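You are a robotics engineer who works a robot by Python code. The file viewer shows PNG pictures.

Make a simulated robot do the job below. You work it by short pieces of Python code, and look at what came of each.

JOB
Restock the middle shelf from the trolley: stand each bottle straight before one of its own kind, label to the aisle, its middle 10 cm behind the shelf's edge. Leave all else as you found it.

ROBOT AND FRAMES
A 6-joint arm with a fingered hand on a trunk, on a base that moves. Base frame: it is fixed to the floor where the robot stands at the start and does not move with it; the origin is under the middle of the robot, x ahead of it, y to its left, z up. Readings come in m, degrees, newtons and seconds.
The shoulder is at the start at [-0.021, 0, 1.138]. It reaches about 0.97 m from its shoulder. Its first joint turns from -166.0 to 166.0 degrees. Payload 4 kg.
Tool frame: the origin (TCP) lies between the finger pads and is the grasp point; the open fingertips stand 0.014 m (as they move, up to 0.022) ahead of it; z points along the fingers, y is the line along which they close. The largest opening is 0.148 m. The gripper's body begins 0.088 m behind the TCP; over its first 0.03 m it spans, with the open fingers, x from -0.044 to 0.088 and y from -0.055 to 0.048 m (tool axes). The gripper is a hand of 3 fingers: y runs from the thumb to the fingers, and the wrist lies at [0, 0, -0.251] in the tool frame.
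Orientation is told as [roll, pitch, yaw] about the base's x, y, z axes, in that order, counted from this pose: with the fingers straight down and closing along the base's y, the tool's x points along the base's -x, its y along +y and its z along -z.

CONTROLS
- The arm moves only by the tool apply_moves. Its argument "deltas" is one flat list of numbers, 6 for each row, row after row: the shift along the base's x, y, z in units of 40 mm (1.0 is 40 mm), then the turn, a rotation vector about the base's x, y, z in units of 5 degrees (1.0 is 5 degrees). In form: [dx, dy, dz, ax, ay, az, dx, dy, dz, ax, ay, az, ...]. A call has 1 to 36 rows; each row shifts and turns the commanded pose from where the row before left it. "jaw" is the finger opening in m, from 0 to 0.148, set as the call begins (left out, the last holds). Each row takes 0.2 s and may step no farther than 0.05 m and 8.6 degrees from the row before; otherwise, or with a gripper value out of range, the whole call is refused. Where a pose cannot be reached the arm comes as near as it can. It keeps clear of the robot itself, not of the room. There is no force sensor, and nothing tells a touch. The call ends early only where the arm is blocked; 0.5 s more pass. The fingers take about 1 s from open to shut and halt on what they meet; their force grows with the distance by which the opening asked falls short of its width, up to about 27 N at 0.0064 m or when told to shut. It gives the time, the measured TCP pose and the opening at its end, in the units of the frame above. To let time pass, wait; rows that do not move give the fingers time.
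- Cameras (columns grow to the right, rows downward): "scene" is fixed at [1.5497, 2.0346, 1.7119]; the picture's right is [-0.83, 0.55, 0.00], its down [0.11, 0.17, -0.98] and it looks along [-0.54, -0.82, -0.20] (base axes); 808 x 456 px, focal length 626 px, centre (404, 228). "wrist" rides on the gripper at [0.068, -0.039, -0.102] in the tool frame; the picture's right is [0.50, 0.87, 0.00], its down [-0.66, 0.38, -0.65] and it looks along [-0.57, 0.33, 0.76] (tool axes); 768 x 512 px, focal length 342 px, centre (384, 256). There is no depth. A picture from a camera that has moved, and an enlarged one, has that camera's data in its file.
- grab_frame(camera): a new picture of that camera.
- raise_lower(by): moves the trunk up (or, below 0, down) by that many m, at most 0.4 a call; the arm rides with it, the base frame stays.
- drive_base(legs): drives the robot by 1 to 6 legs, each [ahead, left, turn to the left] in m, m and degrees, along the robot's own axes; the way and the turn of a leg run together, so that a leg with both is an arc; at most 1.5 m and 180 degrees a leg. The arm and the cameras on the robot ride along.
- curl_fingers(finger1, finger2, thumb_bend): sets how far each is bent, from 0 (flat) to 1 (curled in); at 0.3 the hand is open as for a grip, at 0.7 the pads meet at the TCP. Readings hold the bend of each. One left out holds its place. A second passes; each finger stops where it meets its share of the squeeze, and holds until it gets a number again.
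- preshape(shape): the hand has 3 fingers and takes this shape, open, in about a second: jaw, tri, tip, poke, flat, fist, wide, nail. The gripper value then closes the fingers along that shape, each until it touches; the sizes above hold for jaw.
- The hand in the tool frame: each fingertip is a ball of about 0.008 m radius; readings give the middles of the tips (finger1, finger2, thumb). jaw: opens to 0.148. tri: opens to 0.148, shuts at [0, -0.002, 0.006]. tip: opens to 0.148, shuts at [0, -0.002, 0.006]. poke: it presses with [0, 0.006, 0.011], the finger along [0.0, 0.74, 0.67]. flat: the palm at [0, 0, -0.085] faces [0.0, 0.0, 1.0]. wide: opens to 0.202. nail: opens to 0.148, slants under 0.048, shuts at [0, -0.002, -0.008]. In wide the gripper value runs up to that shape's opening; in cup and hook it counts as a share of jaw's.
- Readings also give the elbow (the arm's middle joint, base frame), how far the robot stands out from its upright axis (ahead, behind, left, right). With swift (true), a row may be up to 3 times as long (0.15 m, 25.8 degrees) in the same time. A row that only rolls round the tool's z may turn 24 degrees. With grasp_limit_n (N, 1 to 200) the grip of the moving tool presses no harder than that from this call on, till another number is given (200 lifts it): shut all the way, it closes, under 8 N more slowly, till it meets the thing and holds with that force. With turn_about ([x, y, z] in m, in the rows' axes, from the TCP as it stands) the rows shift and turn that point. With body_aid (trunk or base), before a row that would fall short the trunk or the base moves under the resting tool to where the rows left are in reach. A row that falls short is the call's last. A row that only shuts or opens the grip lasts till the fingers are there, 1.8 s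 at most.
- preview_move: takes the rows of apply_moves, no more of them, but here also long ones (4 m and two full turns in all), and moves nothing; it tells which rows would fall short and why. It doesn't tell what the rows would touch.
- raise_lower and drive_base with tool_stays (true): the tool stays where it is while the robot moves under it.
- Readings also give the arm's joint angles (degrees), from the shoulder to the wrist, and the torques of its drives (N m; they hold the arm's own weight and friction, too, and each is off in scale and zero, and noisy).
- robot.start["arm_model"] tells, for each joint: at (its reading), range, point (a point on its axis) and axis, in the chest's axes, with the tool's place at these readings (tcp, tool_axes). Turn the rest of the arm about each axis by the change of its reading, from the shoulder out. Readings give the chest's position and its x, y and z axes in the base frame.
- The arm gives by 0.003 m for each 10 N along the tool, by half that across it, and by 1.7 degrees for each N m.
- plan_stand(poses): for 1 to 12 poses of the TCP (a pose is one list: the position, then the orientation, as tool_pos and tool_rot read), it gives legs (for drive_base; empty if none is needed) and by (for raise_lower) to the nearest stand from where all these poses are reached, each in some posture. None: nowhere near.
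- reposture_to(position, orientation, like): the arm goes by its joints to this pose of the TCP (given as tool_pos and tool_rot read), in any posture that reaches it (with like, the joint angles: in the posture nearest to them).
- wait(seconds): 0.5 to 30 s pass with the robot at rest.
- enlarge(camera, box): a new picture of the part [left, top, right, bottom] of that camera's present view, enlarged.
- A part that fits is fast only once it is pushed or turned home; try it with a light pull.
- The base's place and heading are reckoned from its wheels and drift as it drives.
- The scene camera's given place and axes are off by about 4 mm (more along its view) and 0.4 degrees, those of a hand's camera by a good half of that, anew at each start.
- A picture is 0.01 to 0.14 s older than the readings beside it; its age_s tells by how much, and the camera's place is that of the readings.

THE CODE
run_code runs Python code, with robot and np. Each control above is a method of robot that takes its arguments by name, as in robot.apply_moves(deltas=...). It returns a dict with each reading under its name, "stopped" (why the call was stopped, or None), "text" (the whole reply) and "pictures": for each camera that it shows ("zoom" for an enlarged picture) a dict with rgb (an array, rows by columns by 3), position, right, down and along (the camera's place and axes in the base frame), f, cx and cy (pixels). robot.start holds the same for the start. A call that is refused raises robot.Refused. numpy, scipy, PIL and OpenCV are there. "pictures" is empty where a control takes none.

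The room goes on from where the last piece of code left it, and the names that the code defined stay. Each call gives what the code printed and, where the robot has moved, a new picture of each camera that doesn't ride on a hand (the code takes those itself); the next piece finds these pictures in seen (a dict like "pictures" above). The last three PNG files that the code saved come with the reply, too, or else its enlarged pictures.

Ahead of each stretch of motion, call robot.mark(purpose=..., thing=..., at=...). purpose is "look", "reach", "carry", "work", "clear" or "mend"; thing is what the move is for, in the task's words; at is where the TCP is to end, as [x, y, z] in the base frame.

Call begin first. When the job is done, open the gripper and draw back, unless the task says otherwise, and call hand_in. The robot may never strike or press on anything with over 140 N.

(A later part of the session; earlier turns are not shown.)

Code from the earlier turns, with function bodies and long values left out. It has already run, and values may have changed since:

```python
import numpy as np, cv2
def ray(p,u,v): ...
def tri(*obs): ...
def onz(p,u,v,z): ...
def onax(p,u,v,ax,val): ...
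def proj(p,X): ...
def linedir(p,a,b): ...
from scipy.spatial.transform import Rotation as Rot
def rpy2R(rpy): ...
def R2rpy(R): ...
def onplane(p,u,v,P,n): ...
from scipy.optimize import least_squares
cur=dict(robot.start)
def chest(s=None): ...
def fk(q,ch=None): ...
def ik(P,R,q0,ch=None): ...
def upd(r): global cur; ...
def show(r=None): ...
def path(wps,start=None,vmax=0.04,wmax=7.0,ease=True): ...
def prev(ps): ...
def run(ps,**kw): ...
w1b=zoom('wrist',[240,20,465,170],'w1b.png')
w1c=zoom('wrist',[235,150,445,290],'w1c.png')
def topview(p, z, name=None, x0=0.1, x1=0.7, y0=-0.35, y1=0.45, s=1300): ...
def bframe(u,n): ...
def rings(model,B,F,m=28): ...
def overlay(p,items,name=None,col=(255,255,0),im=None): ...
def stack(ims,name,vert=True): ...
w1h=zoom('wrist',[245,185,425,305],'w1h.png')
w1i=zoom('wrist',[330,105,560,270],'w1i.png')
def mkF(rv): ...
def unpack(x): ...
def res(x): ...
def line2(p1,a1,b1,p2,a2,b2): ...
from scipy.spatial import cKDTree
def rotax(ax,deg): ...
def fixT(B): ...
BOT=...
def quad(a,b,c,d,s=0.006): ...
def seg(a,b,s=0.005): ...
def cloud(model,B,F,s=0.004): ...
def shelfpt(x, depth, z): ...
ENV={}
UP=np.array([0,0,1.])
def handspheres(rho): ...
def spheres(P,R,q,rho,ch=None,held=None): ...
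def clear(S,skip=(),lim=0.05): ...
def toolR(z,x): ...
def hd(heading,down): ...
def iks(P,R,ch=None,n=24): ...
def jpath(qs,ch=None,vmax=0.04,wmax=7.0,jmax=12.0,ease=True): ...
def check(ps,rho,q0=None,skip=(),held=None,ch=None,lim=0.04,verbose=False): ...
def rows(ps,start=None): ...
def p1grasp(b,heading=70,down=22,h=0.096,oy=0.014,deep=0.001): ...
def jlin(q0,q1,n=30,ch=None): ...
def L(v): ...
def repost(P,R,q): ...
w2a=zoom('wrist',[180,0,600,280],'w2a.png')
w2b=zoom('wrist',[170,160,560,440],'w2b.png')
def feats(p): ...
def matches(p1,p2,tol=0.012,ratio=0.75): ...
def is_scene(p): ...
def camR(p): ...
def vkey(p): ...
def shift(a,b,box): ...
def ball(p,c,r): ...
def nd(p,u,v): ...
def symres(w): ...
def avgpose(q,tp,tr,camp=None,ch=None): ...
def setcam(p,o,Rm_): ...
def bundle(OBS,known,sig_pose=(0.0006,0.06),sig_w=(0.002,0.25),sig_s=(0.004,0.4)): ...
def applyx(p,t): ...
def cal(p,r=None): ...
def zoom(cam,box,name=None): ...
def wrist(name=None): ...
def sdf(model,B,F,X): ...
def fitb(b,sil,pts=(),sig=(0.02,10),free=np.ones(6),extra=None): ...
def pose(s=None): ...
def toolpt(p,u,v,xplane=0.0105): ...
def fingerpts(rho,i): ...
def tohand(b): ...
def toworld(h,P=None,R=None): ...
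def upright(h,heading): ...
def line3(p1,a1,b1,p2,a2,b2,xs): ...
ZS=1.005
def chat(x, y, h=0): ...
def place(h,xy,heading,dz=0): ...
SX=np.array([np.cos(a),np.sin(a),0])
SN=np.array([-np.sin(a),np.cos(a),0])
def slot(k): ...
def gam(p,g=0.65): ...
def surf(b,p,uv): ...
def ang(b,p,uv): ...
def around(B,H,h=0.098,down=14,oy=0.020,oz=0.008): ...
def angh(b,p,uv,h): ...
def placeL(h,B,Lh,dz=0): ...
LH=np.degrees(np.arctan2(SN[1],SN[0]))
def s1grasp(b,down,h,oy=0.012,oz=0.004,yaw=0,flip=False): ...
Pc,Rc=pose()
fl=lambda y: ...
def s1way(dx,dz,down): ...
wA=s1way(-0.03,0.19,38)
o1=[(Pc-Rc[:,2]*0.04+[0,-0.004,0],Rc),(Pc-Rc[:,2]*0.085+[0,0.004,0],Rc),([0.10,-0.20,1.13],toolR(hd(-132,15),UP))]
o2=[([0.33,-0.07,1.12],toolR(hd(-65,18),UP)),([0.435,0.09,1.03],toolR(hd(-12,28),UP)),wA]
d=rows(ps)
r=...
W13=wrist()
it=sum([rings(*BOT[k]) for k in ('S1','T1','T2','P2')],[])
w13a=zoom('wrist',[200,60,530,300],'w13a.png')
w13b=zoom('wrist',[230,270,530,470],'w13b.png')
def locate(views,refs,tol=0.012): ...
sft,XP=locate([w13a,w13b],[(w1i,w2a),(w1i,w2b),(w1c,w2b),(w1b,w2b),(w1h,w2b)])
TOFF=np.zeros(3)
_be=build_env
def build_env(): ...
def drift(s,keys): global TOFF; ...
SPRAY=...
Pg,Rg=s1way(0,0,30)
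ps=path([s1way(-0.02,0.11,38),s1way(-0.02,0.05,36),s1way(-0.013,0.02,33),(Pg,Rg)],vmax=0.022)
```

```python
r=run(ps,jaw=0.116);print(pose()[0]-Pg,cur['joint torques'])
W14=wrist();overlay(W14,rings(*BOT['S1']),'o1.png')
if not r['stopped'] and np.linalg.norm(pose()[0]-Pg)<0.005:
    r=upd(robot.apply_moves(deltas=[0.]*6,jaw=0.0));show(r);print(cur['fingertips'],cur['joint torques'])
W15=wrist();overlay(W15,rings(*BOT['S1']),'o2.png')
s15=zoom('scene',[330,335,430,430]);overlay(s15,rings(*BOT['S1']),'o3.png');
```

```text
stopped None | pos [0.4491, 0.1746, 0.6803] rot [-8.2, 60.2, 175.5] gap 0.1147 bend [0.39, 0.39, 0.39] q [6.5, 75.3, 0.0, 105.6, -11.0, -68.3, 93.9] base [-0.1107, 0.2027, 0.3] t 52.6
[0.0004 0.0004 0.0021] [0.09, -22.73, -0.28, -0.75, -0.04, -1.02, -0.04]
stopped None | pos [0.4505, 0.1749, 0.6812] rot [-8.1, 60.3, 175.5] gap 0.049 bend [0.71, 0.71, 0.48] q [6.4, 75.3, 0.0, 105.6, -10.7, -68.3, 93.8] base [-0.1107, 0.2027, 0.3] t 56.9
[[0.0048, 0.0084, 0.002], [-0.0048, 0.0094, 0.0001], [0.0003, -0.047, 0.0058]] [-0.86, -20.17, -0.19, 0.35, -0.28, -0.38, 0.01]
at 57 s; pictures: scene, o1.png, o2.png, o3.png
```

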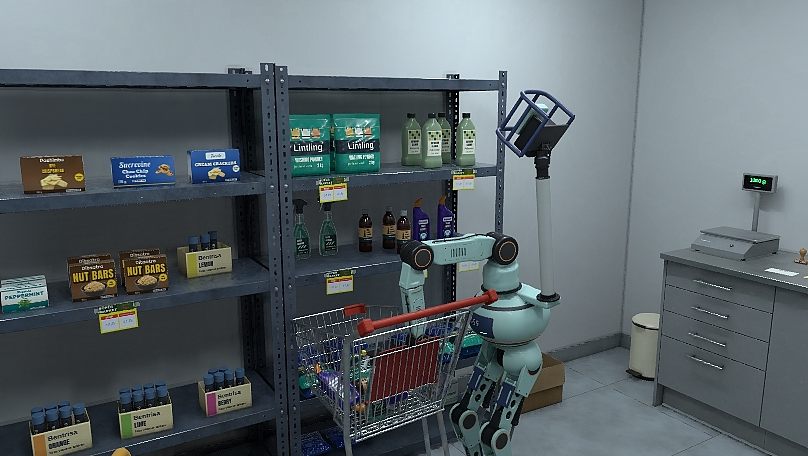

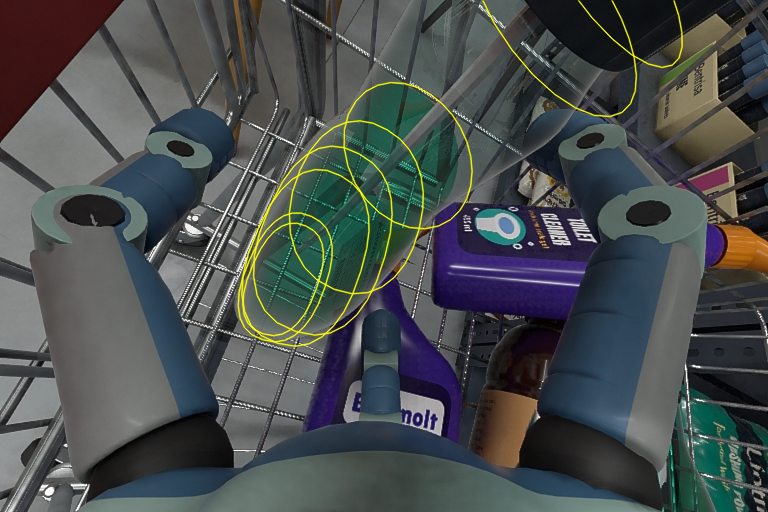

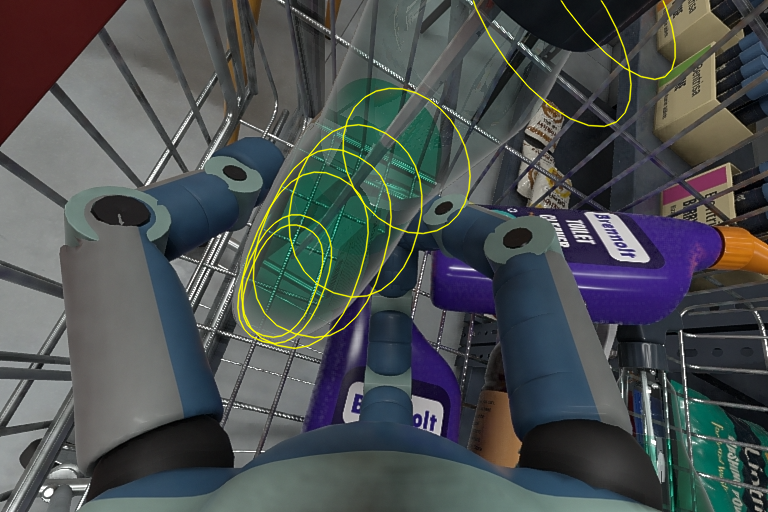

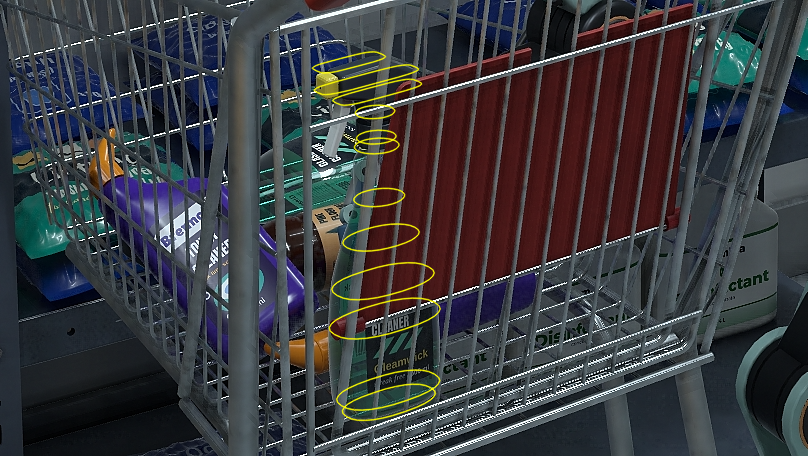

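```python
b=BOT.pop('S1');build_env();HB=tohand(b);HC=cloud(*HB,s=0.008);RH=[0.012,0.012,0.047]
Pc,Rc=pose()
ps=path([(Pc+[0.003,-0.001,0.012],Rc),(Pc+[0.015,-0.004,0.045],Rc)],vmax=0.012);check(ps,RH,held=HC,lim=0.025)
robot.mark(purpose='carry',thing='glass cleaner bottle',at=L(slot('g1')+[0,0,0.12]))
r=run(ps);print(cur['fingertips'],cur['joint torques'])
b=toworld(HB);W16=wrist();overlay(W16,rings(*b),'o2.png')
s16=zoom('scene',[330,325,430,420]);overlay(s16,rings(*b),'o3.png');
```

```text
5 rows; end q [  6.8  68.3   0.  109.3 -11.4 -65.2  94.5] max joint step 1.7 ik err 0.0 [('held-floor', (0.01, 0)), ('held-T2', (0.012, 0)), ('wrist-near', (0.016, 0)), ('fore-near', (0.023, 0))]
stopped None | pos [0.4647, 0.1703, 0.724] rot [-7.9, 60.0, 175.9] gap 0.0487 bend [0.71, 0.71, 0.48] q [6.8, 68.5, 0.0, 109.1, -11.5, -64.9, 94.3] base [-0.1107, 0.2027, 0.3] t 58.4
[[0.0041, 0.0076, 0.0029], [-0.0057, 0.0089, -0.0002], [-0.0005, -0.0482, 0.0057]] [-0.04, -25.37, -0.29, -2.83, -0.07, -2.43, 0.06]
at 58 s; pictures: scene, o2.png, o3.png
```

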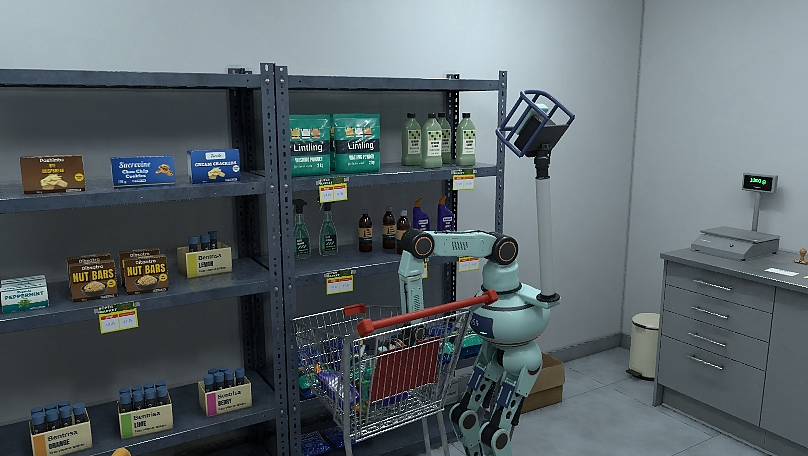

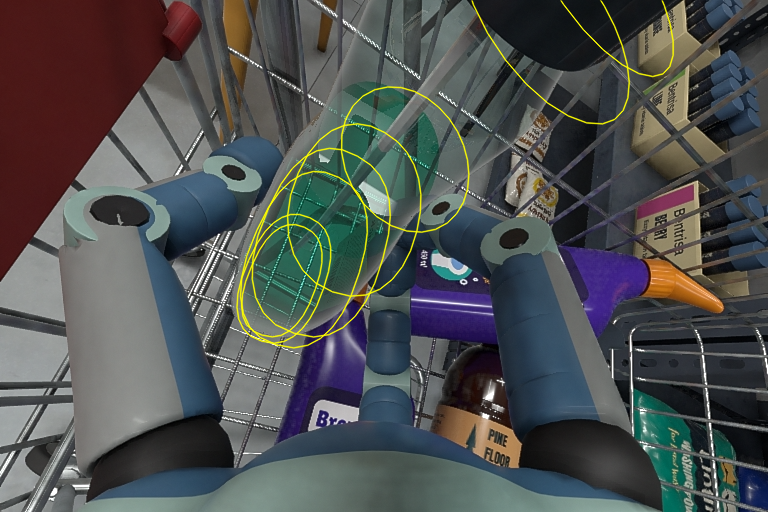

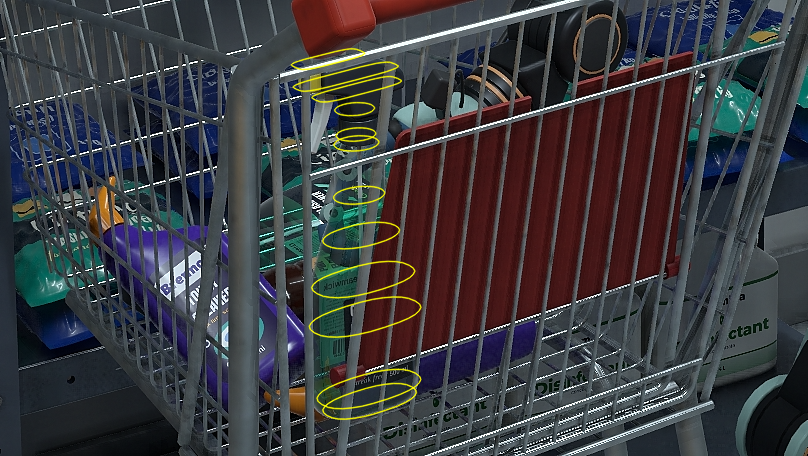

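```python
sil=[(W16,[(372,10),(345,85),(300,135),(262,195),(240,260),(235,305),(275,342),(325,325),(375,280),(420,205),(475,160),(555,70),(490,20),(560,70),(650,28)])]
b=fitb(b,sil,sig=(0.005,4));HB=tohand(b);HC=cloud(*HB,s=0.008);print(HB[1:])
def placeT(h,B,Lh,dz=0,tilt=None):
    F=bframe(UP,hd(Lh,0))
    c=np.array([B[0],B[1],ZS+dz+0.11])
    if tilt is not None: F=Rot.from_rotvec(np.radians(tilt)).as_matrix()@F
    R=F@h[2].T;return c-F[:,2]*0.11-R@h[1],R
Pc,Rc=pose();tg=slot('g1');print(tg)
for tl in (0,8,14):
    T=-SN*tl
    wps=[(Pc+[0.01,-0.03,0.13],Rc),placeT(HB,[0.47,0.03],LH,-0.04),placeT(HB,shelfpt(0.30,-0.13,0),LH,0.025,T*0.7),placeT(HB,shelfpt(0.232,-0.04,0),LH,0.025,T),placeT(HB,shelfpt(0.235,0.04,0),LH,0.022,T),placeT(HB,shelfpt(0.30,0.09,0),LH,0.018,T*0.6),placeT(HB,tg,LH,0.012)]
    ps=path(wps,vmax=0.035);check(ps,RH,held=HC,lim=0.05,verbose=(tl==8))
```

```text
res [ -0.4  -2.4  -0.1   0.7   0.    0.   -0.1  -0.1   1.5  -1.8   1.1  -1.3 -15.5  -0.8   4.5] 
B [0.4628 0.1933 0.6054] u [ 0.0536 -0.0438  0.9976] n [-0.0407  0.9981  0.046 ]
[array([-0.1048, -0.0147,  0.058 ]), array([[-0.4505, -0.0154,  0.8927],
       [-0.0082, -0.9997, -0.0214],
       [-0.8928,  0.017 , -0.4502]])]
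[ 0.3897 -0.3967  1.005 ]
31 rows; end q [  65.8   52.1    0.    54.3 -102.8  -60.5  172. ] max joint step 8.5 ik err 9.4 [('fore-upper', (-0.002, 26)), ('held-tags', (0.004, 23)), ('held-shelf', (0.014, 30)), ('wrist-P1', (0.024, 25)), ('fore-P1', (0.031, 25)), ('held-T2', (0.033, 0)), ('wrist-near', (0.038, 0)), ('fore-near', (0.045, 0)), ('wrist-upper', (0.045, 22))]
0 [0.468 0.167 0.744] [  7.  65.   0. 111. -12. -64.  95.] 0.0 [('held-T2', 0.033), ('wrist-near', 0.038), ('fore-near', 0.045)]
1 [0.471 0.161 0.779] [  8.  60.   0. 114. -13. -62.  95.] 0.0 [('wrist-near', 0.045)]
2 [0.474 0.153 0.812] [  9.  55.   0. 117. -15. -59.  96.] 0.0 []
3 [0.475 0.143 0.846] [ 11.  50.   0. 119. -17. -57.  97.] 0.0 []
4 [0.475 0.132 0.879] [ 12.  45.   0. 121. -18. -54.  98.] 0.0 []
5 [0.475 0.12  0.912] [ 13.  40.   0. 123. -20. -52. 100.] 0.0 []
6 [0.474 0.107 0.944] [ 15.  35.   0. 124. -22. -49. 101.] 0.0 []
7 [0.473 0.092 0.976] [ 17.  31.   0. 125. -25. -46. 104.] 0.0 []
8 [0.472 0.076 1.006] [ 19.  27.   0. 125. -28. -42. 107.] 0.0 []
9 [0.47  0.058 1.036] [ 21.  23.   0. 124. -33. -40. 111.] 0.0 []
10 [0.468 0.036 1.064] [ 24.  20.   0. 123. -38. -37. 115.] 0.0 []
11 [0.464 0.01  1.086] [ 27.  18.   0. 121. -44. -36. 120.] 0.0 []
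12 [ 0.452 -0.018  1.103] [ 32.  17.   0. 121. -51. -38. 125.] 0.0 []
13 [ 0.433 -0.044  1.115] [ 37.  16.   0. 121. -57. -41. 129.] 0.0 []
14 [ 0.41  -0.068  1.126] [ 42.  15.   0. 121. -62. -44. 131.] 0.0 []
15 [ 0.386 -0.092  1.134] [ 47.  14.   0. 122. -67. -48. 133.] 0.0 []
16 [ 0.361 -0.116  1.141] [ 52.  14.   0. 121. -72. -51. 135.] 0.0 []
17 [ 0.337 -0.14   1.145] [ 57.  15.   0. 121. -75. -55. 136.] 0.0 []
18 [ 0.312 -0.165  1.148] [ 62.  16.   0. 119. -79. -59. 137.] 0.0 []
19 [ 0.289 -0.191  1.149] [ 66.  18.   0. 117. -82. -62. 137.] 0.0 []
20 [ 0.263 -0.214  1.149] [ 71.  20.   0. 115. -85. -66. 137.] 0.0 []
21 [ 0.239 -0.239  1.149] [ 75.  23.   0. 112. -87. -69. 137.] 0.0 []
22 [ 0.227 -0.271  1.149] [ 77.  27.   0. 107. -89. -71. 139.] 0.0 [('held-shelf', 0.03), ('held-tags', 0.041)]
23 [ 0.227 -0.306  1.148] [ 78.  31.   0. 100. -90. -72. 142.] 0.0 [('held-shelf', 0.022), ('held-tags', 0.026), ('wrist-P1', 0.026)]
24 [ 0.227 -0.341  1.146] [ 79.  36.   0.  92. -92. -73. 146.] 0.0 [('wrist-P1', -0.001), ('fore-P1', 0.006), ('held-shelf', 0.02)]
25 [ 0.241 -0.372  1.144] [ 78.  40.   0.  83. -94. -72. 151.] 0.0 [('wrist-P1', -0.001), ('fore-P1', 0.007), ('fore-upper', 0.013)]
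26 [ 0.269 -0.391  1.143] [ 75.  43.   0.  75. -96. -69. 156.] 0.0 [('fore-upper', 0.009), ('held-shelf', 0.018), ('wrist-P1', 0.028)]
27 [ 0.302 -0.403  1.141] [ 73.  46.   0.  68. -98. -67. 161.] 0.0 [('fore-upper', 0.01), ('held-shelf', 0.017)]
28 [ 0.336 -0.41   1.139] [  70.   49.    0.   61. -100.  -64.  167.] 0.0 [('fore-upper', 0.013), ('held-shelf', 0.016)]
29 [ 0.371 -0.413  1.137] [  67.   52.    0.   55. -103.  -62.  172.] 3.7 [('held-shelf', 0.014), ('fore-upper', 0.019)]
30 [ 0.385 -0.414  1.136] [  66.   52.    0.   54. -103.  -60.  172.] 9.4 [('held-shelf', 0.014), ('fore-upper', 0.022)]
31 rows; end q [  65.8   52.1    0.    54.3 -102.8  -60.5  172. ] max joint step 8.7 ik err 9.4 [('wrist-P1', (-0.001, 24)), ('fore-P1', (0.006, 24)), ('fore-upper', (0.009, 26)), ('held-shelf', (0.014, 29)), ('held-tags', (0.026, 23)), ('held-T2', (0.033, 0)), ('wrist-near', (0.038, 0)), ('fore-near', (0.045, 0)), ('held-T1', (0.048, 0))]
31 rows; end q [  65.8   52.1    0.    54.3 -102.8  -60.5  172. ] max joint step 8.7 ik err 9.4 [('wrist-P1', (-0.011, 25)), ('fore-P1', (-0.004, 25)), ('held-shelf', (0.014, 29)), ('fore-upper', (0.017, 27)), ('held-T2', (0.033, 0)), ('wrist-near', (0.038, 0)), ('held-tags', (0.043, 23)), ('fore-near', (0.045, 0)), ('held-upper', (0.047, 23))]
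at 58 s; pictures: none, as the robot has not moved
```

```python
def tiltof(R,h=None): return np.degrees(np.arccos(np.clip((R@(h or HB)[2][:,2])[2],-1,1)))
qA0=[20,28,0,120,-25,-40,105];qB0=[50,25,0,105,80,50,-15]
for A_xy,A_dz,B_xy in (([0.47,0.05],-0.05,[0.42,-0.15]),([0.53,0.05],-0.03,[0.45,-0.17]),([0.56,0.03],0.0,[0.48,-0.17]),([0.56,0.0],0.02,[0.42,-0.19])):
    PA,RA=placeT(HB,A_xy,LH,A_dz);qA,e1=ik(PA,RA,qA0);PB,RB=placeT(HB,B_xy,LH,0.02);qB,e2=ik(PB,RB,qB0)
    pj=jlin(qA,qB);print(qA.round(),qB.round(),round(e1+e2,1),'max tilt',max(tiltof(x[1]) for x in pj).round(),'TCP mid',pj[14][0]);check(pj,RH,q0=qA,held=HC,lim=0.08)
T=SX*17
xg=tg[0]+0.004
wps=[placeT(HB,shelfpt(xg,-0.075,0),LH,0.004,T),placeT(HB,shelfpt(xg,-0.015,0),LH,0.002,T),placeT(HB,shelfpt(xg,0.03,0),LH,0.016,T*0.9),placeT(HB,tg,LH,0.013)]
ps=path(wps,start=(PB,RB),vmax=0.02,wmax=5);check(ps,RH,q0=qB,held=HC,lim=0.06,verbose=True);
```

```text
[ 24.  19.   0. 123. -38. -37. 115.] [ 50.  22.   0. 105.  98.  46. -31.] 0.0 max tilt 33.0 TCP mid [ 0.3477 -0.157   1.0168]
30 rows; end q [ 50.   21.8   0.  104.8  97.8  45.5 -30.7] max joint step 4.9 ik err 0.0 []
[ 21.  22.   0. 112. -41. -29. 122.] [ 49.  26.   0.  97.  95.  44. -26.] 0.0 max tilt 29.0 TCP mid [ 0.4078 -0.1644  1.035 ]
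30 rows; end q [ 48.9  26.2   0.   97.1  95.2  44.3 -26.1] max joint step 4.9 ik err 0.0 []
[ 22.  23.   0. 103. -54. -25. 135.] [ 47.  29.   0.  92.  94.  42. -23.] 0.0 max tilt 26.0 TCP mid [ 0.4438 -0.1798  1.0611]
30 rows; end q [ 46.5  28.7   0.   92.2  94.2  42.  -23. ] max joint step 5.3 ik err 0.0 [('wrist-tags', (0.07, 29)), ('fore-tags', (0.077, 29))]
[ 26.  23.   0. 100. -66. -25. 146.] [ 53.  26.   0.  98.  93.  48. -27.] 0.0 max tilt 30.0 TCP mid [ 0.3973 -0.2197  1.0649]
30 rows; end q [ 53.   26.    0.   98.1  93.5  47.7 -26.9] max joint step 5.8 ik err 0.0 [('held-shelf', (0.051, 12)), ('held-posts', (0.073, 14)), ('f2-shelf', (0.075, 15)), ('wrist-tags', (0.078, 29)), ('f1-shelf', (0.079, 16))]
0 [ 0.409 -0.21   1.139] [ 54.  27.   0.  98.  93.  50. -25.] 0.0 []
1 [ 0.401 -0.218  1.132] [ 56.  29.   0.  96.  91.  53. -20.] 0.0 []
2 [ 0.395 -0.229  1.126] [ 57.  31.   0.  94.  89.  57. -15.] 0.0 [('held-tags', 0.046)]
3 [ 0.392 -0.241  1.123] [ 59.  34.   0.  90.  87.  60. -10.] 0.0 [('held-tags', 0.03)]
4 [ 0.39  -0.259  1.122] [60. 36.  0. 86. 86. 61. -8.] 0.0 [('held-tags', 0.024), ('cam-tags', 0.05), ('fore-upper', 0.056)]
5 [ 0.39  -0.278  1.121] [61. 39.  0. 82. 84. 62. -6.] 0.0 [('held-tags', 0.021), ('cam-tags', 0.042), ('held-shelf', 0.044)]
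6 [ 0.389 -0.297  1.121] [62. 41.  0. 78. 83. 63. -4.] 0.0 [('held-shelf', 0.027), ('held-tags', 0.03), ('cam-tags', 0.04)]
7 [ 0.389 -0.315  1.124] [63. 43.  0. 73. 81. 64. -2.] 0.0 [('held-shelf', 0.012), ('fore-upper', 0.034), ('cam-tags', 0.038)]
8 [ 0.388 -0.332  1.132] [64. 45.  0. 68. 80. 65.  1.] 0.0 [('held-shelf', 0.013), ('fore-upper', 0.026), ('cam-tags', 0.037)]
9 [ 0.387 -0.35   1.136] [64. 47.  0. 63. 78. 65.  2.] 0.0 [('held-shelf', 0.016), ('fore-upper', 0.021), ('cam-tags', 0.043)]
10 [ 0.386 -0.369  1.137] [65. 49.  0. 60. 77. 64.  0.] 0.0 [('held-shelf', 0.015), ('fore-upper', 0.019), ('cam-tags', 0.051)]
11 [ 0.386 -0.388  1.137] [65. 51.  0. 56. 76. 63. -1.] 0.0 [('held-shelf', 0.015), ('fore-upper', 0.018), ('wrist-upper', 0.057)]
12 [ 0.385 -0.406  1.137] [66. 53.  0. 52. 75. 62. -3.] 0.0 [('held-shelf', 0.015), ('fore-upper', 0.02), ('wrist-upper', 0.056)]
13 [ 0.385 -0.414  1.137] [66. 54.  0. 50. 74. 62. -3.] 0.0 [('held-shelf', 0.015), ('fore-upper', 0.021), ('wrist-upper', 0.056)]
14 rows; end q [65.8 53.7  0.  49.8 74.4 61.8 -3.5] max joint step 5.5 ik err 0.0 [('held-shelf', (0.012, 7)), ('fore-upper', (0.018, 11)), ('held-tags', (0.021, 5)), ('cam-tags', (0.037, 8)), ('wrist-upper', (0.056, 12))]
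at 58 s; pictures: none, as the robot has not moved
```

```python
PA,RA=placeT(HB,[0.54,0.04],LH,-0.015);qA,e1=ik(PA,RA,qA0);PB,RB=placeT(HB,[0.44,-0.16],LH,0.02);qB,e2=ik(PB,RB,qB0)
ps=path([(Pc+[0.012,-0.02,0.13],Rc),(PA,RA)],vmax=0.04);check(ps,RH,held=HC,lim=0.05)
pj=jlin(qA,qB);print(max(tiltof(x[1]) for x in pj));check(pj,RH,q0=qA,held=HC,lim=0.08)
r=run(ps);print(cur['fingertips'])
if not r['stopped'] and cur['finger_gap']>0.04:
    r=repost(PB,RB,qB);print(cur['fingertips'],cur['joint torques'])
b=toworld(HB);W17=wrist();overlay(W17,rings(*b),'o2.png')
s17=zoom('scene',[290,195,400,295],'s17.png');overlay(s17,rings(*b),'o3.png');
```

```text
12 rows; end q [ 22.1  21.9   0.  108.6 -46.9 -27.2 127.7] max joint step 7.7 ik err 0.0 [('held-T2', (0.036, 0)), ('wrist-near', (0.038, 0)), ('fore-near', (0.045, 0)), ('held-T1', (0.05, 0))]
29.296349230906948
30 rows; end q [ 49.   24.3   0.  100.3  96.5  44.5 -28. ] max joint step 5.2 ik err 0.0 []
stopped None | pos [0.5346, 0.0216, 1.1098] rot [-2.8, 63.3, 175.3] gap 0.0482 bend [0.7, 0.73, 0.47] q [22.0, 22.0, 0.0, 108.7, -45.8, -27.2, 127.0] base [-0.1107, 0.2028, 0.3] t 61.4
[[0.0078, 0.0051, 0.0045], [-0.0024, 0.0066, -0.001], [0.0, -0.0495, 0.0049]]
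Traceback (most recent call last):
  File "code74", line 7, in <module>
    r=repost(PB,RB,qB);print(cur['fingertips'],cur['joint torques'])
  File "code25", line 4, in repost
    r=upd(robot.reposture_to(position=L(P),orientation=L(R2rpy(R)),like=L(q)));show(r);return r
          ~~~~~~~~~~~~~~~~~~^^^^^^^^^^^^^^^^^^^^^^^^^^^^^^^^^^^^^^^^^^^^^^^^^
Refused: it found no way there; nothing moved
at 61 s; pictures: scene
```

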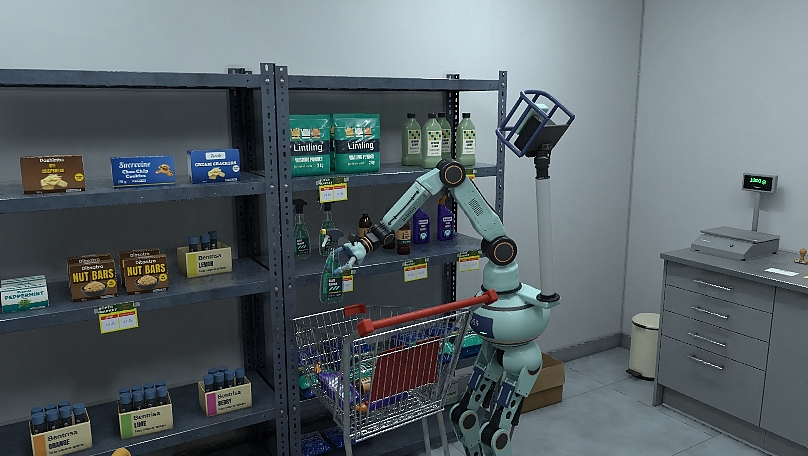

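```python
b=toworld(HB);W17=wrist();s17=zoom('scene',[300,220,380,310],'s17.png');stack([overlay(s17,rings(*b)),overlay(W17,rings(*b))],'o3.png')
qc=np.array(cur['joint angles'],float);zc_=pose()[0][2]
for B_xy in ([0.44,-0.16],[0.48,-0.15],[0.52,-0.12],[0.50,-0.08]):
  for dz in (-0.04,0.02,0.07):
    PB,RB=placeT(HB,B_xy,LH,dz);qB,e2=ik(PB,RB,qB0);pj=jlin(qc,qB,20)
    print(B_xy,dz,qB.round(),'tilt',max(tiltof(x[1]) for x in pj).round(),'sink',round(min(zc_,PB[2])-min(x[0][2] for x in pj),3),'min y',round(min(x[0][1] for x in pj),3))
```

```text
[0.44, -0.16] -0.04 [ 48.  30.   0. 103. 105.  45. -39.] tilt 33.0 sink 0.093 min y -0.177
[0.44, -0.16] 0.02 [ 49.  24.   0. 100.  96.  44. -28.] tilt 29.0 sink 0.073 min y -0.177
[0.44, -0.16] 0.07 [ 50.  21.   0.  97.  89.  45. -18.] tilt 26.0 sink 0.036 min y -0.177
[0.48, -0.15] -0.04 [ 44.  32.   0.  98. 105.  42. -37.] tilt 30.0 sink 0.086 min y -0.167
[0.48, -0.15] 0.02 [ 45.  27.   0.  96.  97.  41. -25.] tilt 27.0 sink 0.065 min y -0.167
[0.48, -0.15] 0.07 [ 45.  23.   0.  92.  89.  41. -15.] tilt 24.0 sink 0.028 min y -0.169
[0.52, -0.12] -0.04 [ 39.  33.   0.  95. 108.  37. -36.] tilt 27.0 sink 0.079 min y -0.137
[0.52, -0.12] 0.02 [ 40.  28.   0.  93.  98.  36. -24.] tilt 24.0 sink 0.056 min y -0.143
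[0.52, -0.12] 0.07 [ 40.  24.   0.  90.  89.  36. -12.] tilt 21.0 sink 0.018 min y -0.151
[0.5, -0.08] -0.04 [ 37.  28.   0. 105. 116.  37. -43.] tilt 29.0 sink 0.083 min y -0.112
[0.5, -0.08] 0.02 [ 37.  22.   0. 102. 105.  35. -31.] tilt 25.0 sink 0.06 min y -0.12
[0.5, -0.08] 0.07 [ 38.  18.   0.  99.  95.  34. -18.] tilt 22.0 sink 0.02 min y -0.128
at 61 s; pictures: s17.png, o3.png
```

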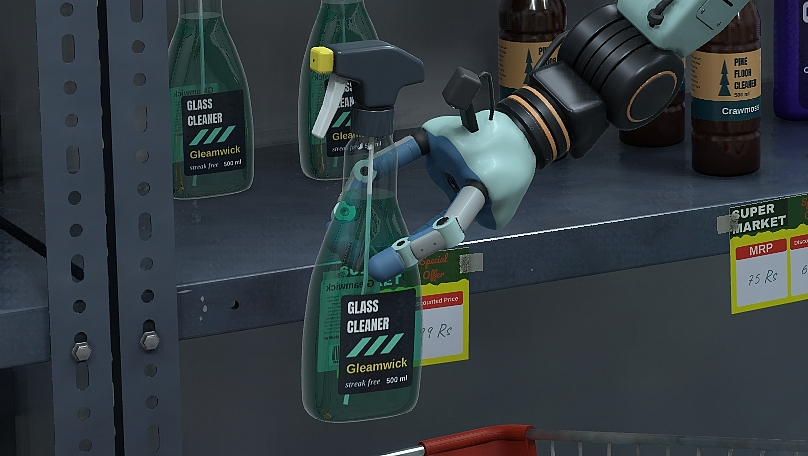

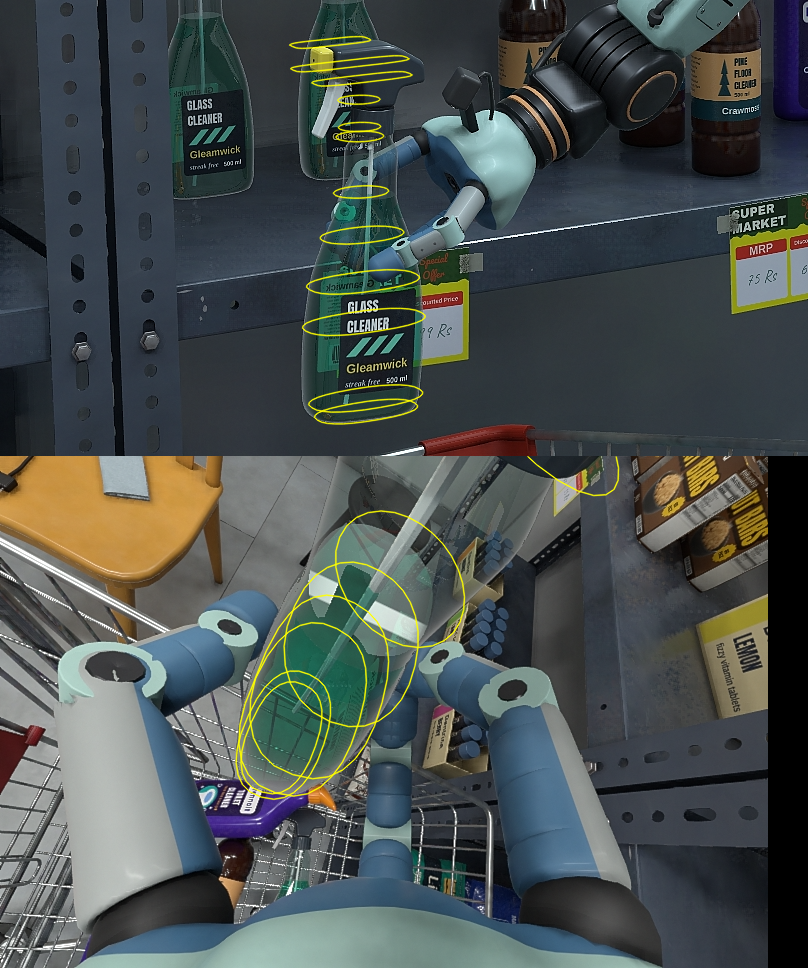

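```python
sil=[(s17,[(302,330),(303,395),(315,265),(333,215),(343,155),(421,300),(418,395),(398,160),(352,120),(393,122),(360,421),(370,41),(424,75)]),
     (W17,[(330,15),(305,80),(270,160),(240,250),(237,305),(275,343),(330,320),(375,268),(420,190),(470,135),(540,30)])]
b=fitb(b,sil,[((-0.0452,0,0.2705),s17,(321,60))],sig=(0.008,5));HB=tohand(b);HC=cloud(*HB,s=0.008);print(HB[1:])
PB,RB=placeT(HB,[0.47,-0.15],LH,0.065);qB,e2=ik(PB,RB,qB0);pj=jlin(qc,qB,30);print(qB,max(tiltof(x[1]) for x in pj),min(zc_,PB[2])-min(x[0][2] for x in pj));check(pj,RH,held=HC,lim=0.08)
r=repost(PB,RB,qB);print(cur['fingertips'],cur['joint torques'])
b=toworld(HB);W18=wrist();s18=zoom('scene',[285,190,375,280],'s18.png');stack([overlay(s18,rings(*b)),overlay(W18,rings(*b))],'o3.png')
```

```text
res [ 0.2  0.3  0.5  0.5  1.9 -1.8  0.   1.7 -0.7 -0.1 -0.9 -0.6 -1.9 -1.4 -0.   0.7  0.7  1.4  1.4 -0.2  1.   0.   1.  -1.7  0.9  0.3 -3.5] 
B [0.5431 0.0348 0.9895] u [-0.035   0.0663  0.9972] n [ 0.0568  0.9963 -0.0642]
[array([-0.1038, -0.0105,  0.0607]), array([[-0.4832, -0.0694,  0.8728],
       [-0.0149, -0.9961, -0.0874],
       [-0.8754,  0.0552, -0.4803]])]
[46.8756 24.0219  0.     90.7366 83.5871 43.9569 -7.9847] 24.3562065386135 0.030629389105325977
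30 rows; end q [46.9 24.   0.  90.7 83.6 44.  -8. ] max joint step 4.5 ik err 0.0 [('wrist-tags', (0.069, 29)), ('wrist-upper', (0.072, 29)), ('fore-tags', (0.076, 29)), ('fore-upper', (0.079, 29))]
Traceback (most recent call last):
  File "code76", line 6, in <module>
    r=repost(PB,RB,qB);print(cur['fingertips'],cur['joint torques'])
  File "code25", line 4, in repost
    r=upd(robot.reposture_to(position=L(P),orientation=L(R2rpy(R)),like=L(q)));show(r);return r
          ~~~~~~~~~~~~~~~~~~^^^^^^^^^^^^^^^^^^^^^^^^^^^^^^^^^^^^^^^^^^^^^^^^^
Refused: it found no way there; nothing moved
at 61 s; pictures: scene
```

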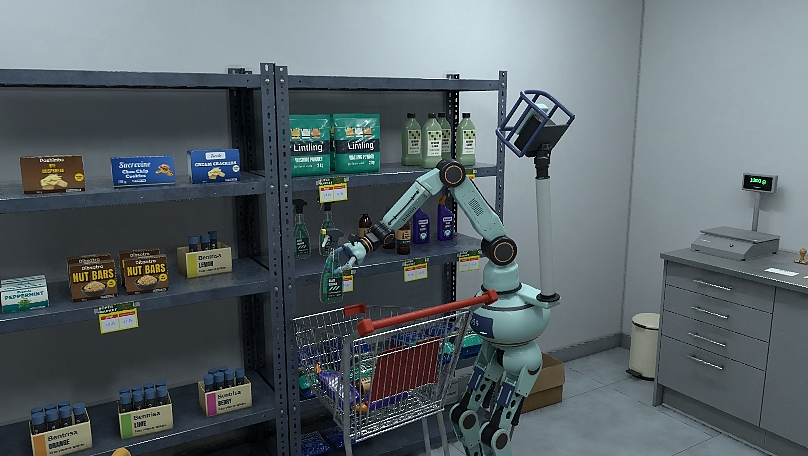

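```python
cands=[]
for B_xy,dz in (([0.50,-0.10],0.09),([0.54,-0.08],0.08),([0.56,-0.04],0.08),([0.58,0.0],0.07),([0.60,0.03],0.06),([0.56,0.03],0.10)):
    PB,RB=placeT(HB,B_xy,LH,dz);qB,e2=ik(PB,RB,qB0);pj=jlin(qc,qB,20);cands.append((PB,RB,qB))
    print(B_xy,dz,qB.round(),'tilt',max(tiltof(x[1]) for x in pj).round(),'sink',round(min(zc_,PB[2])-min(x[0][2] for x in pj),3))
PB,RB=placeT(HB,[0.42,-0.17],LH,0.02)
T=SX*17;xg=tg[0]+0.004
wps=[(PB,RB),placeT(HB,shelfpt(xg,-0.075,0),LH,0.004,T),placeT(HB,shelfpt(xg,-0.015,0),LH,0.002,T),placeT(HB,shelfpt(xg,0.03,0),LH,0.016,T*0.9),placeT(HB,tg,LH,0.013),placeT(HB,tg,LH,0.0)]
ps=path(wps,vmax=0.03,wmax=5);check(ps,RH,held=HC,lim=0.04,verbose=True);prev(ps)
```

```text
[0.5, -0.1] 0.09 [41. 20.  0. 91. 82. 39. -2.] tilt 21.0 sink 0.005
[0.54, -0.08] 0.08 [36. 24.  0. 87. 82. 35. -0.] tilt 19.0 sink 0.002
[0.56, -0.04] 0.08 [31. 23.  0. 88. 82. 30.  1.] tilt 17.0 sink -0.004
[0.58, 0.0] 0.07 [26. 23.  0. 89. 86. 25. -0.] tilt 16.0 sink -0.005
[0.6, 0.03] 0.06 [22. 24.  0. 88. 88. 22. -1.] tilt 15.0 sink -0.005
[0.56, 0.03] 0.1 [24. 17.  0. 94. 82. 24.  4.] tilt 15.0 sink -0.007
0 [0.526 0.007 1.114] [ 24.  21.   0. 109. -51. -28. 131.] 0.0 []
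1 [ 0.512 -0.017  1.122] [ 28.  20.   0. 109. -58. -30. 136.] 0.0 []
2 [ 0.497 -0.042  1.128] [ 32.  20.   0. 109. -64. -32. 141.] 0.0 []
3 [ 0.483 -0.067  1.134] [ 35.  20.   0. 108. -70. -35. 146.] 0.0 []
4 [ 0.468 -0.093  1.138] [ 39.  20.   0. 107. -75. -37. 149.] 0.0 []
5 [ 0.454 -0.118  1.141] [ 43.  21.   0. 105. -80. -40. 152.] 0.0 []
6 [ 0.44  -0.144  1.143] [ 46.  22.   0. 103. -84. -43. 155.] 0.0 []
7 [ 0.426 -0.171  1.144] [ 50.  24.   0. 101. -88. -46. 158.] 0.0 []
8 [ 0.414 -0.195  1.144] [ 53.  26.   0.  97. -91. -49. 161.] 0.0 []
9 [ 0.406 -0.21   1.138] [ 55.  28.   0.  94. -93. -53. 166.] 0.0 []
10 [ 0.398 -0.224  1.129] [ 57.  32.   0.  91. -95. -57. 171.] 0.0 []
11 [ 0.393 -0.24   1.122] [ 59.  35.   0.  89. -94. -61. 172.] 9.5 [('held-tags', 0.033)]
12 [ 0.392 -0.268  1.12 ] [ 61.  38.   0.  85. -94. -63. 172.] 19.2 [('held-tags', 0.022)]
13 [ 0.391 -0.297  1.119] [ 62.  41.   0.  81. -94. -64. 172.] 28.1 [('held-tags', 0.028), ('held-shelf', 0.03), ('cam-tags', 0.04)]
14 [ 0.39  -0.326  1.125] [ 63.  43.   0.  77. -94. -64. 172.] 37.3 [('held-shelf', 0.009)]
15 [ 0.389 -0.353  1.134] [ 65.  45.   0.  72. -95. -64. 172.] 45.0 [('held-shelf', 0.016), ('fore-upper', 0.038)]
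16 [ 0.387 -0.382  1.136] [ 65.  48.   0.  66. -97. -63. 172.] 42.0 [('held-shelf', 0.016), ('fore-upper', 0.031)]
17 [ 0.386 -0.407  1.137] [  66.   50.    0.   60. -100.  -62.  172.] 38.1 [('held-shelf', 0.015), ('fore-upper', 0.027)]
18 [ 0.386 -0.418  1.136] [  66.   52.    0.   56. -102.  -61.  172.] 28.6 [('held-shelf', 0.014), ('fore-upper', 0.025)]
19 [ 0.386 -0.418  1.124] [  66.   53.    0.   55. -102.  -61.  172.] 25.3 [('held-shelf', 0.002), ('fore-upper', 0.031)]
20 rows; end q [  65.9   52.8    0.    55.5 -102.3  -61.   172. ] max joint step 7.2 ik err 45.0 [('held-shelf', (0.002, 19)), ('held-tags', (0.022, 12)), ('fore-upper', (0.025, 18)), ('cam-tags', (0.04, 13))]
20 rows: would fall short: row 12, 13, 14, 15, 16 (row 12: joint 6 at its end (1 is at the shoulder); short by 0.008 m and 2.0 degrees; another posture of the arm reaches the last pose; with body_aid the robot looks for a place from which the rows are in reach)
fingertips at the last pose, as now bent (base frame): [[0.393, -0.423, 1.129], [0.383, -0.424, 1.122], [0.391, -0.368, 1.126]]
at 61 s; pictures: scene
```

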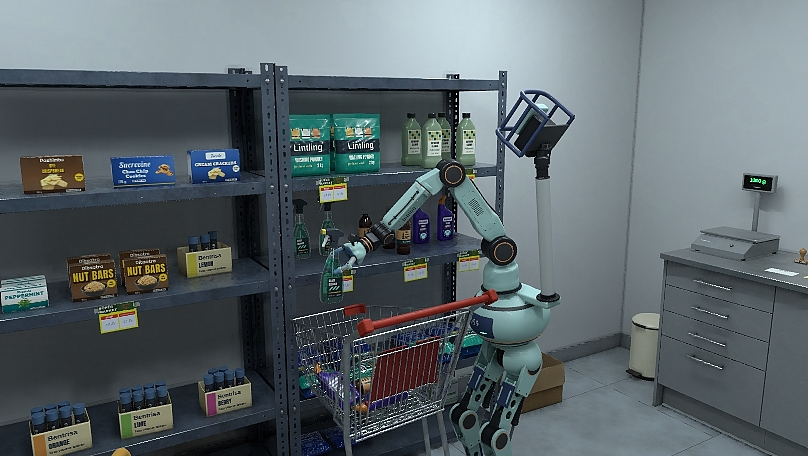

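```python
for PB,RB,qB in cands:
    check(jlin(qc,qB,20),RH,held=HC,lim=0.08)
    try:
        r=repost(PB,RB,qB);break
    except robot.Refused as e: print('refused',e)
print(cur['fingertips'],cur['joint torques'])
```

```text
20 rows; end q [40.7 20.5  0.  91.3 81.8 38.7 -2.4] max joint step 6.5 ik err 0.0 []
refused it found no way there; nothing moved
20 rows; end q [36.1 23.7  0.  87.3 81.6 34.6 -0. ] max joint step 6.4 ik err 0.0 []
refused it found no way there; nothing moved
20 rows; end q [31.2 22.7  0.  88.3 82.5 30.1  1. ] max joint step 6.4 ik err 0.0 []
refused it found no way there; nothing moved
20 rows; end q [26.2 22.9  0.  89.3 85.7 25.3 -0.5] max joint step 6.6 ik err 0.0 []
refused it found no way there; nothing moved
20 rows; end q [22.2 24.3  0.  88.4 87.9 21.6 -1.3] max joint step 6.7 ik err 0.0 []
refused it found no way there; nothing moved
20 rows; end q [24.2 16.8  0.  93.8 82.3 23.6  4. ] max joint step 6.4 ik err 0.0 []
refused it found no way there; nothing moved
[[0.0078, 0.0051, 0.0045], [-0.0024, 0.0066, -0.001], [0.0, -0.0495, 0.0049]] [0.79, -22.43, -0.15, -9.39, 0.52, -1.98, 0.09]
at 61 s; pictures: scene
```

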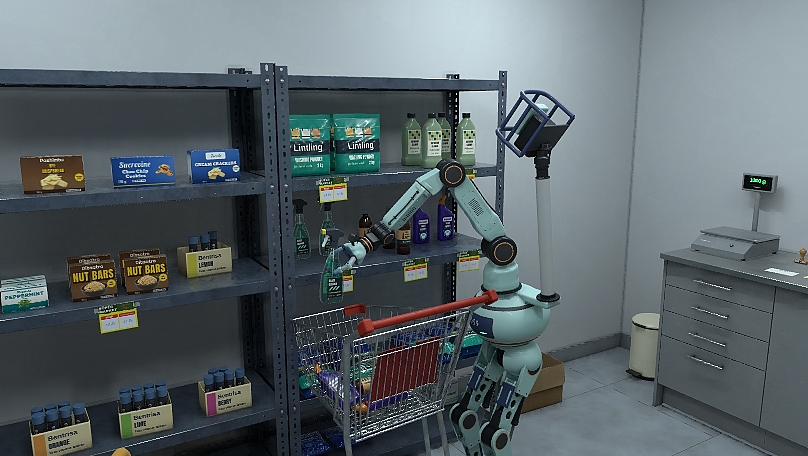

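```python
print('far rear caster',onz(w13a,40,300,0.05),tri((w13a,40,300),(W14,205,228)))
def entry(pt,roll,Lh=LH):
    T=SX*roll;Pt_=-SN*pt
    return [placeT(HB,shelfpt(xg,-0.075,0),Lh,0.004,T+Pt_),placeT(HB,shelfpt(xg,-0.015,0),Lh,0.003,T+Pt_),placeT(HB,shelfpt(xg,0.03,0),Lh,0.017,T*0.85+Pt_),placeT(HB,shelfpt(xg,0.07,0),Lh,0.016,T*0.3+Pt_),placeT(HB,tg,Lh,0.012,Pt_*0.8),placeT(HB,tg,Lh,0.0,Pt_*0.5)]
for st_ in ((-0.11,0.12),(-0.08,0.14),(-0.05,0.16),(-0.05,0.12),(-0.03,0.18),(-0.03,0.14)):
    ch=chat(*st_)
    for pt in (0,8):
        q=np.array([60,35,0,90,-95,-60,160.]);o=[];cl=[]
        for P,R in entry(pt,14):
            q,e=ik(P,R,q,ch);o.append(round(q[6]+e/5.2));c=clear(spheres(P,R,q,RH,ch,HC),lim=0.06);cl.append((c.get('fore-upper',0.06),c.get('held-tags',0.06)))
        print(st_,pt,o,np.min(cl,0))
```

```text
far rear caster [0.5767 0.4255 0.05  ] (array([0.4457, 0.2562, 0.6347]), [0.019, 0.019])
(-0.11, 0.12) 0 [167, 172, 174, 172, 171, 169] [-0.02   0.025]
(-0.11, 0.12) 8 [155, 161, 165, 162, 162, 164] [-0.011  0.023]
(-0.08, 0.14) 0 [166, 171, 174, 172, 171, 169] [-0.017  0.025]
(-0.08, 0.14) 8 [155, 161, 165, 162, 162, 164] [-0.006  0.023]
(-0.05, 0.16) 0 [165, 171, 174, 172, 170, 169] [-0.013  0.025]
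(-0.05, 0.16) 8 [155, 161, 166, 162, 163, 164] [-0.001  0.023]
(-0.05, 0.12) 0 [162, 167, 171, 167, 165, 164] [-0.029  0.025]
(-0.05, 0.12) 8 [152, 157, 161, 157, 157, 159] [-0.018  0.023]
(-0.03, 0.18) 0 [166, 171, 174, 172, 171, 170] [-0.006  0.025]
(-0.03, 0.18) 8 [156, 162, 167, 164, 164, 165] [0.006 0.023]
(-0.03, 0.14) 0 [162, 167, 171, 167, 166, 164] [-0.023  0.025]
(-0.03, 0.14) 8 [152, 158, 162, 158, 159, 160] [-0.012  0.023]
at 61 s; pictures: none, as the robot has not moved
```

```python
def heel(h,B,Lh,pt,dz=0):
    "bottle tipped by pt about its -x bottom corner, which stays where it will finally be"
    F0=bframe(UP,hd(Lh,0));F=rotax(-F0[:,1],pt)@F0;cl=np.array([0.036,0,0])
    c=np.array([B[0],B[1],ZS+dz])+F0@cl;R=F@h[2].T;return c-F@cl-R@h[1],R
for pt,roll,pe in ((10,12,6),(12,12,6),(12,10,7)):
    T=SX*roll;Pt_=-SN*pt;xe=xg-0.02
    wps=[placeT(HB,[0.43,-0.14],LH,0.025,Pt_*0.6+T*0.4),placeT(HB,shelfpt(xe,-0.07,0),LH,0.008,T+Pt_),placeT(HB,shelfpt(xe,-0.015,0),LH,0.009,T+Pt_),placeT(HB,shelfpt(xe,0.025,0),LH,0.02,T*0.85+Pt_),placeT(HB,shelfpt(xe,0.065,0),LH,0.02,T*0.3+Pt_),heel(HB,tg,LH,pt-2,0.012)]
    ps=path(wps,vmax=0.025,wmax=4);print(pt,roll);qe=check(ps,RH,held=HC,lim=0.05,verbose=(pt==12 and roll==12))
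    print([ik(*heel(HB,tg,LH,p_),qe)[0][6].round(1) for p_ in (8,7,6,5,4)])
```

```text
10 12
21 rows; end q [ 68.   54.7   0.   52.3 -97.7 -66.  172. ] max joint step 8.3 ik err 2.3 [('held-tags', (0.007, 14)), ('held-shelf', (0.012, 15)), ('fore-upper', (0.028, 19)), ('cam-tags', (0.042, 16))]
[np.float64(171.6), np.float64(172.0), np.float64(172.0), np.float64(172.0), np.float64(172.0)]
12 12
0 [0.528 0.01  1.115] [ 24.  21.   0. 109. -50. -28. 130.] 0.0 []
1 [ 0.516 -0.01   1.123] [ 27.  21.   0. 109. -55. -31. 135.] 0.0 []
2 [ 0.504 -0.031  1.13 ] [ 31.  20.   0. 109. -60. -34. 139.] 0.0 []
3 [ 0.492 -0.052  1.135] [ 34.  20.   0. 109. -64. -37. 142.] 0.0 []
4 [ 0.479 -0.073  1.14 ] [ 37.  20.   0. 109. -67. -40. 145.] 0.0 []
5 [ 0.466 -0.094  1.143] [ 41.  21.   0. 108. -70. -43. 147.] 0.0 []
6 [ 0.454 -0.115  1.145] [ 44.  22.   0. 107. -73. -46. 149.] 0.0 []
7 [ 0.441 -0.136  1.146] [ 47.  23.   0. 106. -76. -49. 150.] 0.0 []
8 [ 0.428 -0.157  1.147] [ 50.  25.   0. 104. -78. -52. 152.] 0.0 []
9 [ 0.414 -0.178  1.145] [ 53.  26.   0. 103. -79. -56. 153.] 0.0 []
10 [ 0.399 -0.196  1.139] [ 56.  28.   0. 102. -80. -60. 153.] 0.0 []
11 [ 0.384 -0.215  1.133] [ 59.  31.   0. 100. -80. -63. 154.] 0.0 []
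12 [ 0.374 -0.237  1.127] [ 61.  34.   0.  97. -81. -66. 155.] 0.0 [('held-tags', 0.041)]
13 [ 0.371 -0.262  1.127] [ 63.  37.   0.  92. -83. -68. 158.] 0.0 [('held-tags', 0.017)]
14 [ 0.37  -0.287  1.127] [ 64.  40.   0.  87. -85. -68. 161.] 0.0 [('held-tags', 0.007), ('held-shelf', 0.033), ('cam-tags', 0.049)]
15 [ 0.369 -0.311  1.129] [ 65.  43.   0.  81. -86. -69. 163.] 0.0 [('held-shelf', 0.013), ('held-tags', 0.018), ('cam-tags', 0.047)]
16 [ 0.368 -0.334  1.137] [ 66.  45.   0.  75. -88. -69. 166.] 0.0 [('held-shelf', 0.015), ('held-tags', 0.035), ('fore-upper', 0.041)]
17 [ 0.367 -0.358  1.141] [ 67.  47.   0.  70. -90. -69. 167.] 0.0 [('held-shelf', 0.017), ('fore-upper', 0.035)]
18 [ 0.366 -0.382  1.142] [ 68.  50.   0.  64. -91. -68. 166.] 0.0 [('held-shelf', 0.016), ('fore-upper', 0.033)]
19 [ 0.365 -0.407  1.141] [ 68.  53.   0.  57. -94. -67. 169.] 0.0 [('held-shelf', 0.015), ('fore-upper', 0.032)]
20 [ 0.365 -0.417  1.14 ] [ 68.  55.   0.  53. -96. -67. 170.] 0.0 [('held-shelf', 0.014), ('fore-upper', 0.033)]
21 rows; end q [ 68.5  54.9   0.   53.1 -95.5 -67.  170.2] max joint step 7.7 ik err 0.0 [('held-tags', (0.007, 14)), ('held-shelf', (0.013, 15)), ('fore-upper', (0.032, 19)), ('cam-tags', (0.045, 16))]
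[np.float64(171.6), np.float64(172.0), np.float64(172.0), np.float64(172.0), np.float64(172.0)]
12 10
21 rows; end q [ 68.5  54.9   0.   53.1 -95.5 -67.  170.2] max joint step 7.9 ik err 0.0 [('held-tags', (0.008, 14)), ('held-shelf', (0.011, 15)), ('fore-upper', (0.032, 18)), ('cam-tags', (0.043, 16))]
[np.float64(171.6), np.float64(172.0), np.float64(172.0), np.float64(172.0), np.float64(172.0)]
at 61 s; pictures: none, as the robot has not moved
```

```python
def entry(pt,pe,roll=14,Lh=LH,tg=tg):
    T=SX*roll;Pt_=-SN*pt;xe=tg[0]+0.004-0.11*np.sin(np.radians(pt))
    return [placeT(HB,shelfpt(xe,-0.075,0),Lh,-0.006,T+Pt_),placeT(HB,shelfpt(xe,-0.032,0),Lh,-0.005,T+Pt_),placeT(HB,shelfpt(xe,-0.003,0),Lh,0.018,T*0.9+Pt_),placeT(HB,shelfpt(xe,0.05,0),Lh,0.018,T*0.2+Pt_),heel(HB,tg,Lh,pt,0.010),heel(HB,tg,Lh,pe,0.0)]
for st_ in ((-0.07,0.17),(-0.07,0.19),(-0.05,0.19),(-0.05,0.21),(-0.03,0.20),(-0.03,0.22)):
    ch=chat(*st_)
    for pt,pe in ((8,4),(11,5)):
        q=np.array([60,35,0,90,-95,-60,160.]);o=[];cl=[]
        for P,R in entry(pt,pe):
            q,e=ik(P,R,q,ch);o.append(round(q[6]+e/5.2));c=clear(spheres(P,R,q,RH,ch,HC),lim=0.06);cl.append((c.get('fore-upper',0.06),c.get('held-tags',0.06)))
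        print(st_,pt,o,np.array(cl)[:,0],np.min(cl,0)[1])
```

```text
(-0.07, 0.17) 8 [155, 160, 164, 160, 163, 167] [0.06  0.048 0.025 0.01  0.006 0.006] 0.022
(-0.07, 0.17) 11 [151, 156, 160, 156, 160, 166] [0.06  0.053 0.031 0.016 0.01  0.007] 0.022
(-0.07, 0.19) 8 [157, 162, 166, 163, 166, 170] [0.06  0.053 0.031 0.017 0.017 0.017] 0.022
(-0.07, 0.19) 11 [153, 158, 163, 159, 163, 169] [0.06  0.058 0.037 0.023 0.02  0.018] 0.022
(-0.05, 0.19) 8 [156, 160, 165, 161, 165, 168] [0.06  0.052 0.029 0.015 0.014 0.014] 0.022
(-0.05, 0.19) 11 [152, 157, 162, 158, 161, 167] [0.06  0.057 0.036 0.021 0.018 0.015] 0.022
(-0.05, 0.21) 8 [158, 163, 168, 164, 168, 172] [0.06  0.057 0.035 0.023 0.025 0.025] 0.022
(-0.05, 0.21) 11 [154, 159, 164, 160, 165, 171] [0.06  0.06  0.041 0.028 0.029 0.026] 0.022
(-0.03, 0.2) 8 [156, 160, 165, 161, 165, 168] [0.06  0.053 0.031 0.017 0.016 0.016] 0.022
(-0.03, 0.2) 11 [152, 157, 162, 158, 162, 167] [0.06  0.059 0.037 0.023 0.021 0.017] 0.022
(-0.03, 0.22) 8 [158, 163, 168, 164, 169, 172] [0.06  0.059 0.037 0.025 0.028 0.028] 0.022
(-0.03, 0.22) 11 [155, 159, 164, 161, 165, 171] [0.06  0.06  0.043 0.03  0.033 0.029] 0.022
at 61 s; pictures: none, as the robot has not moved
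```

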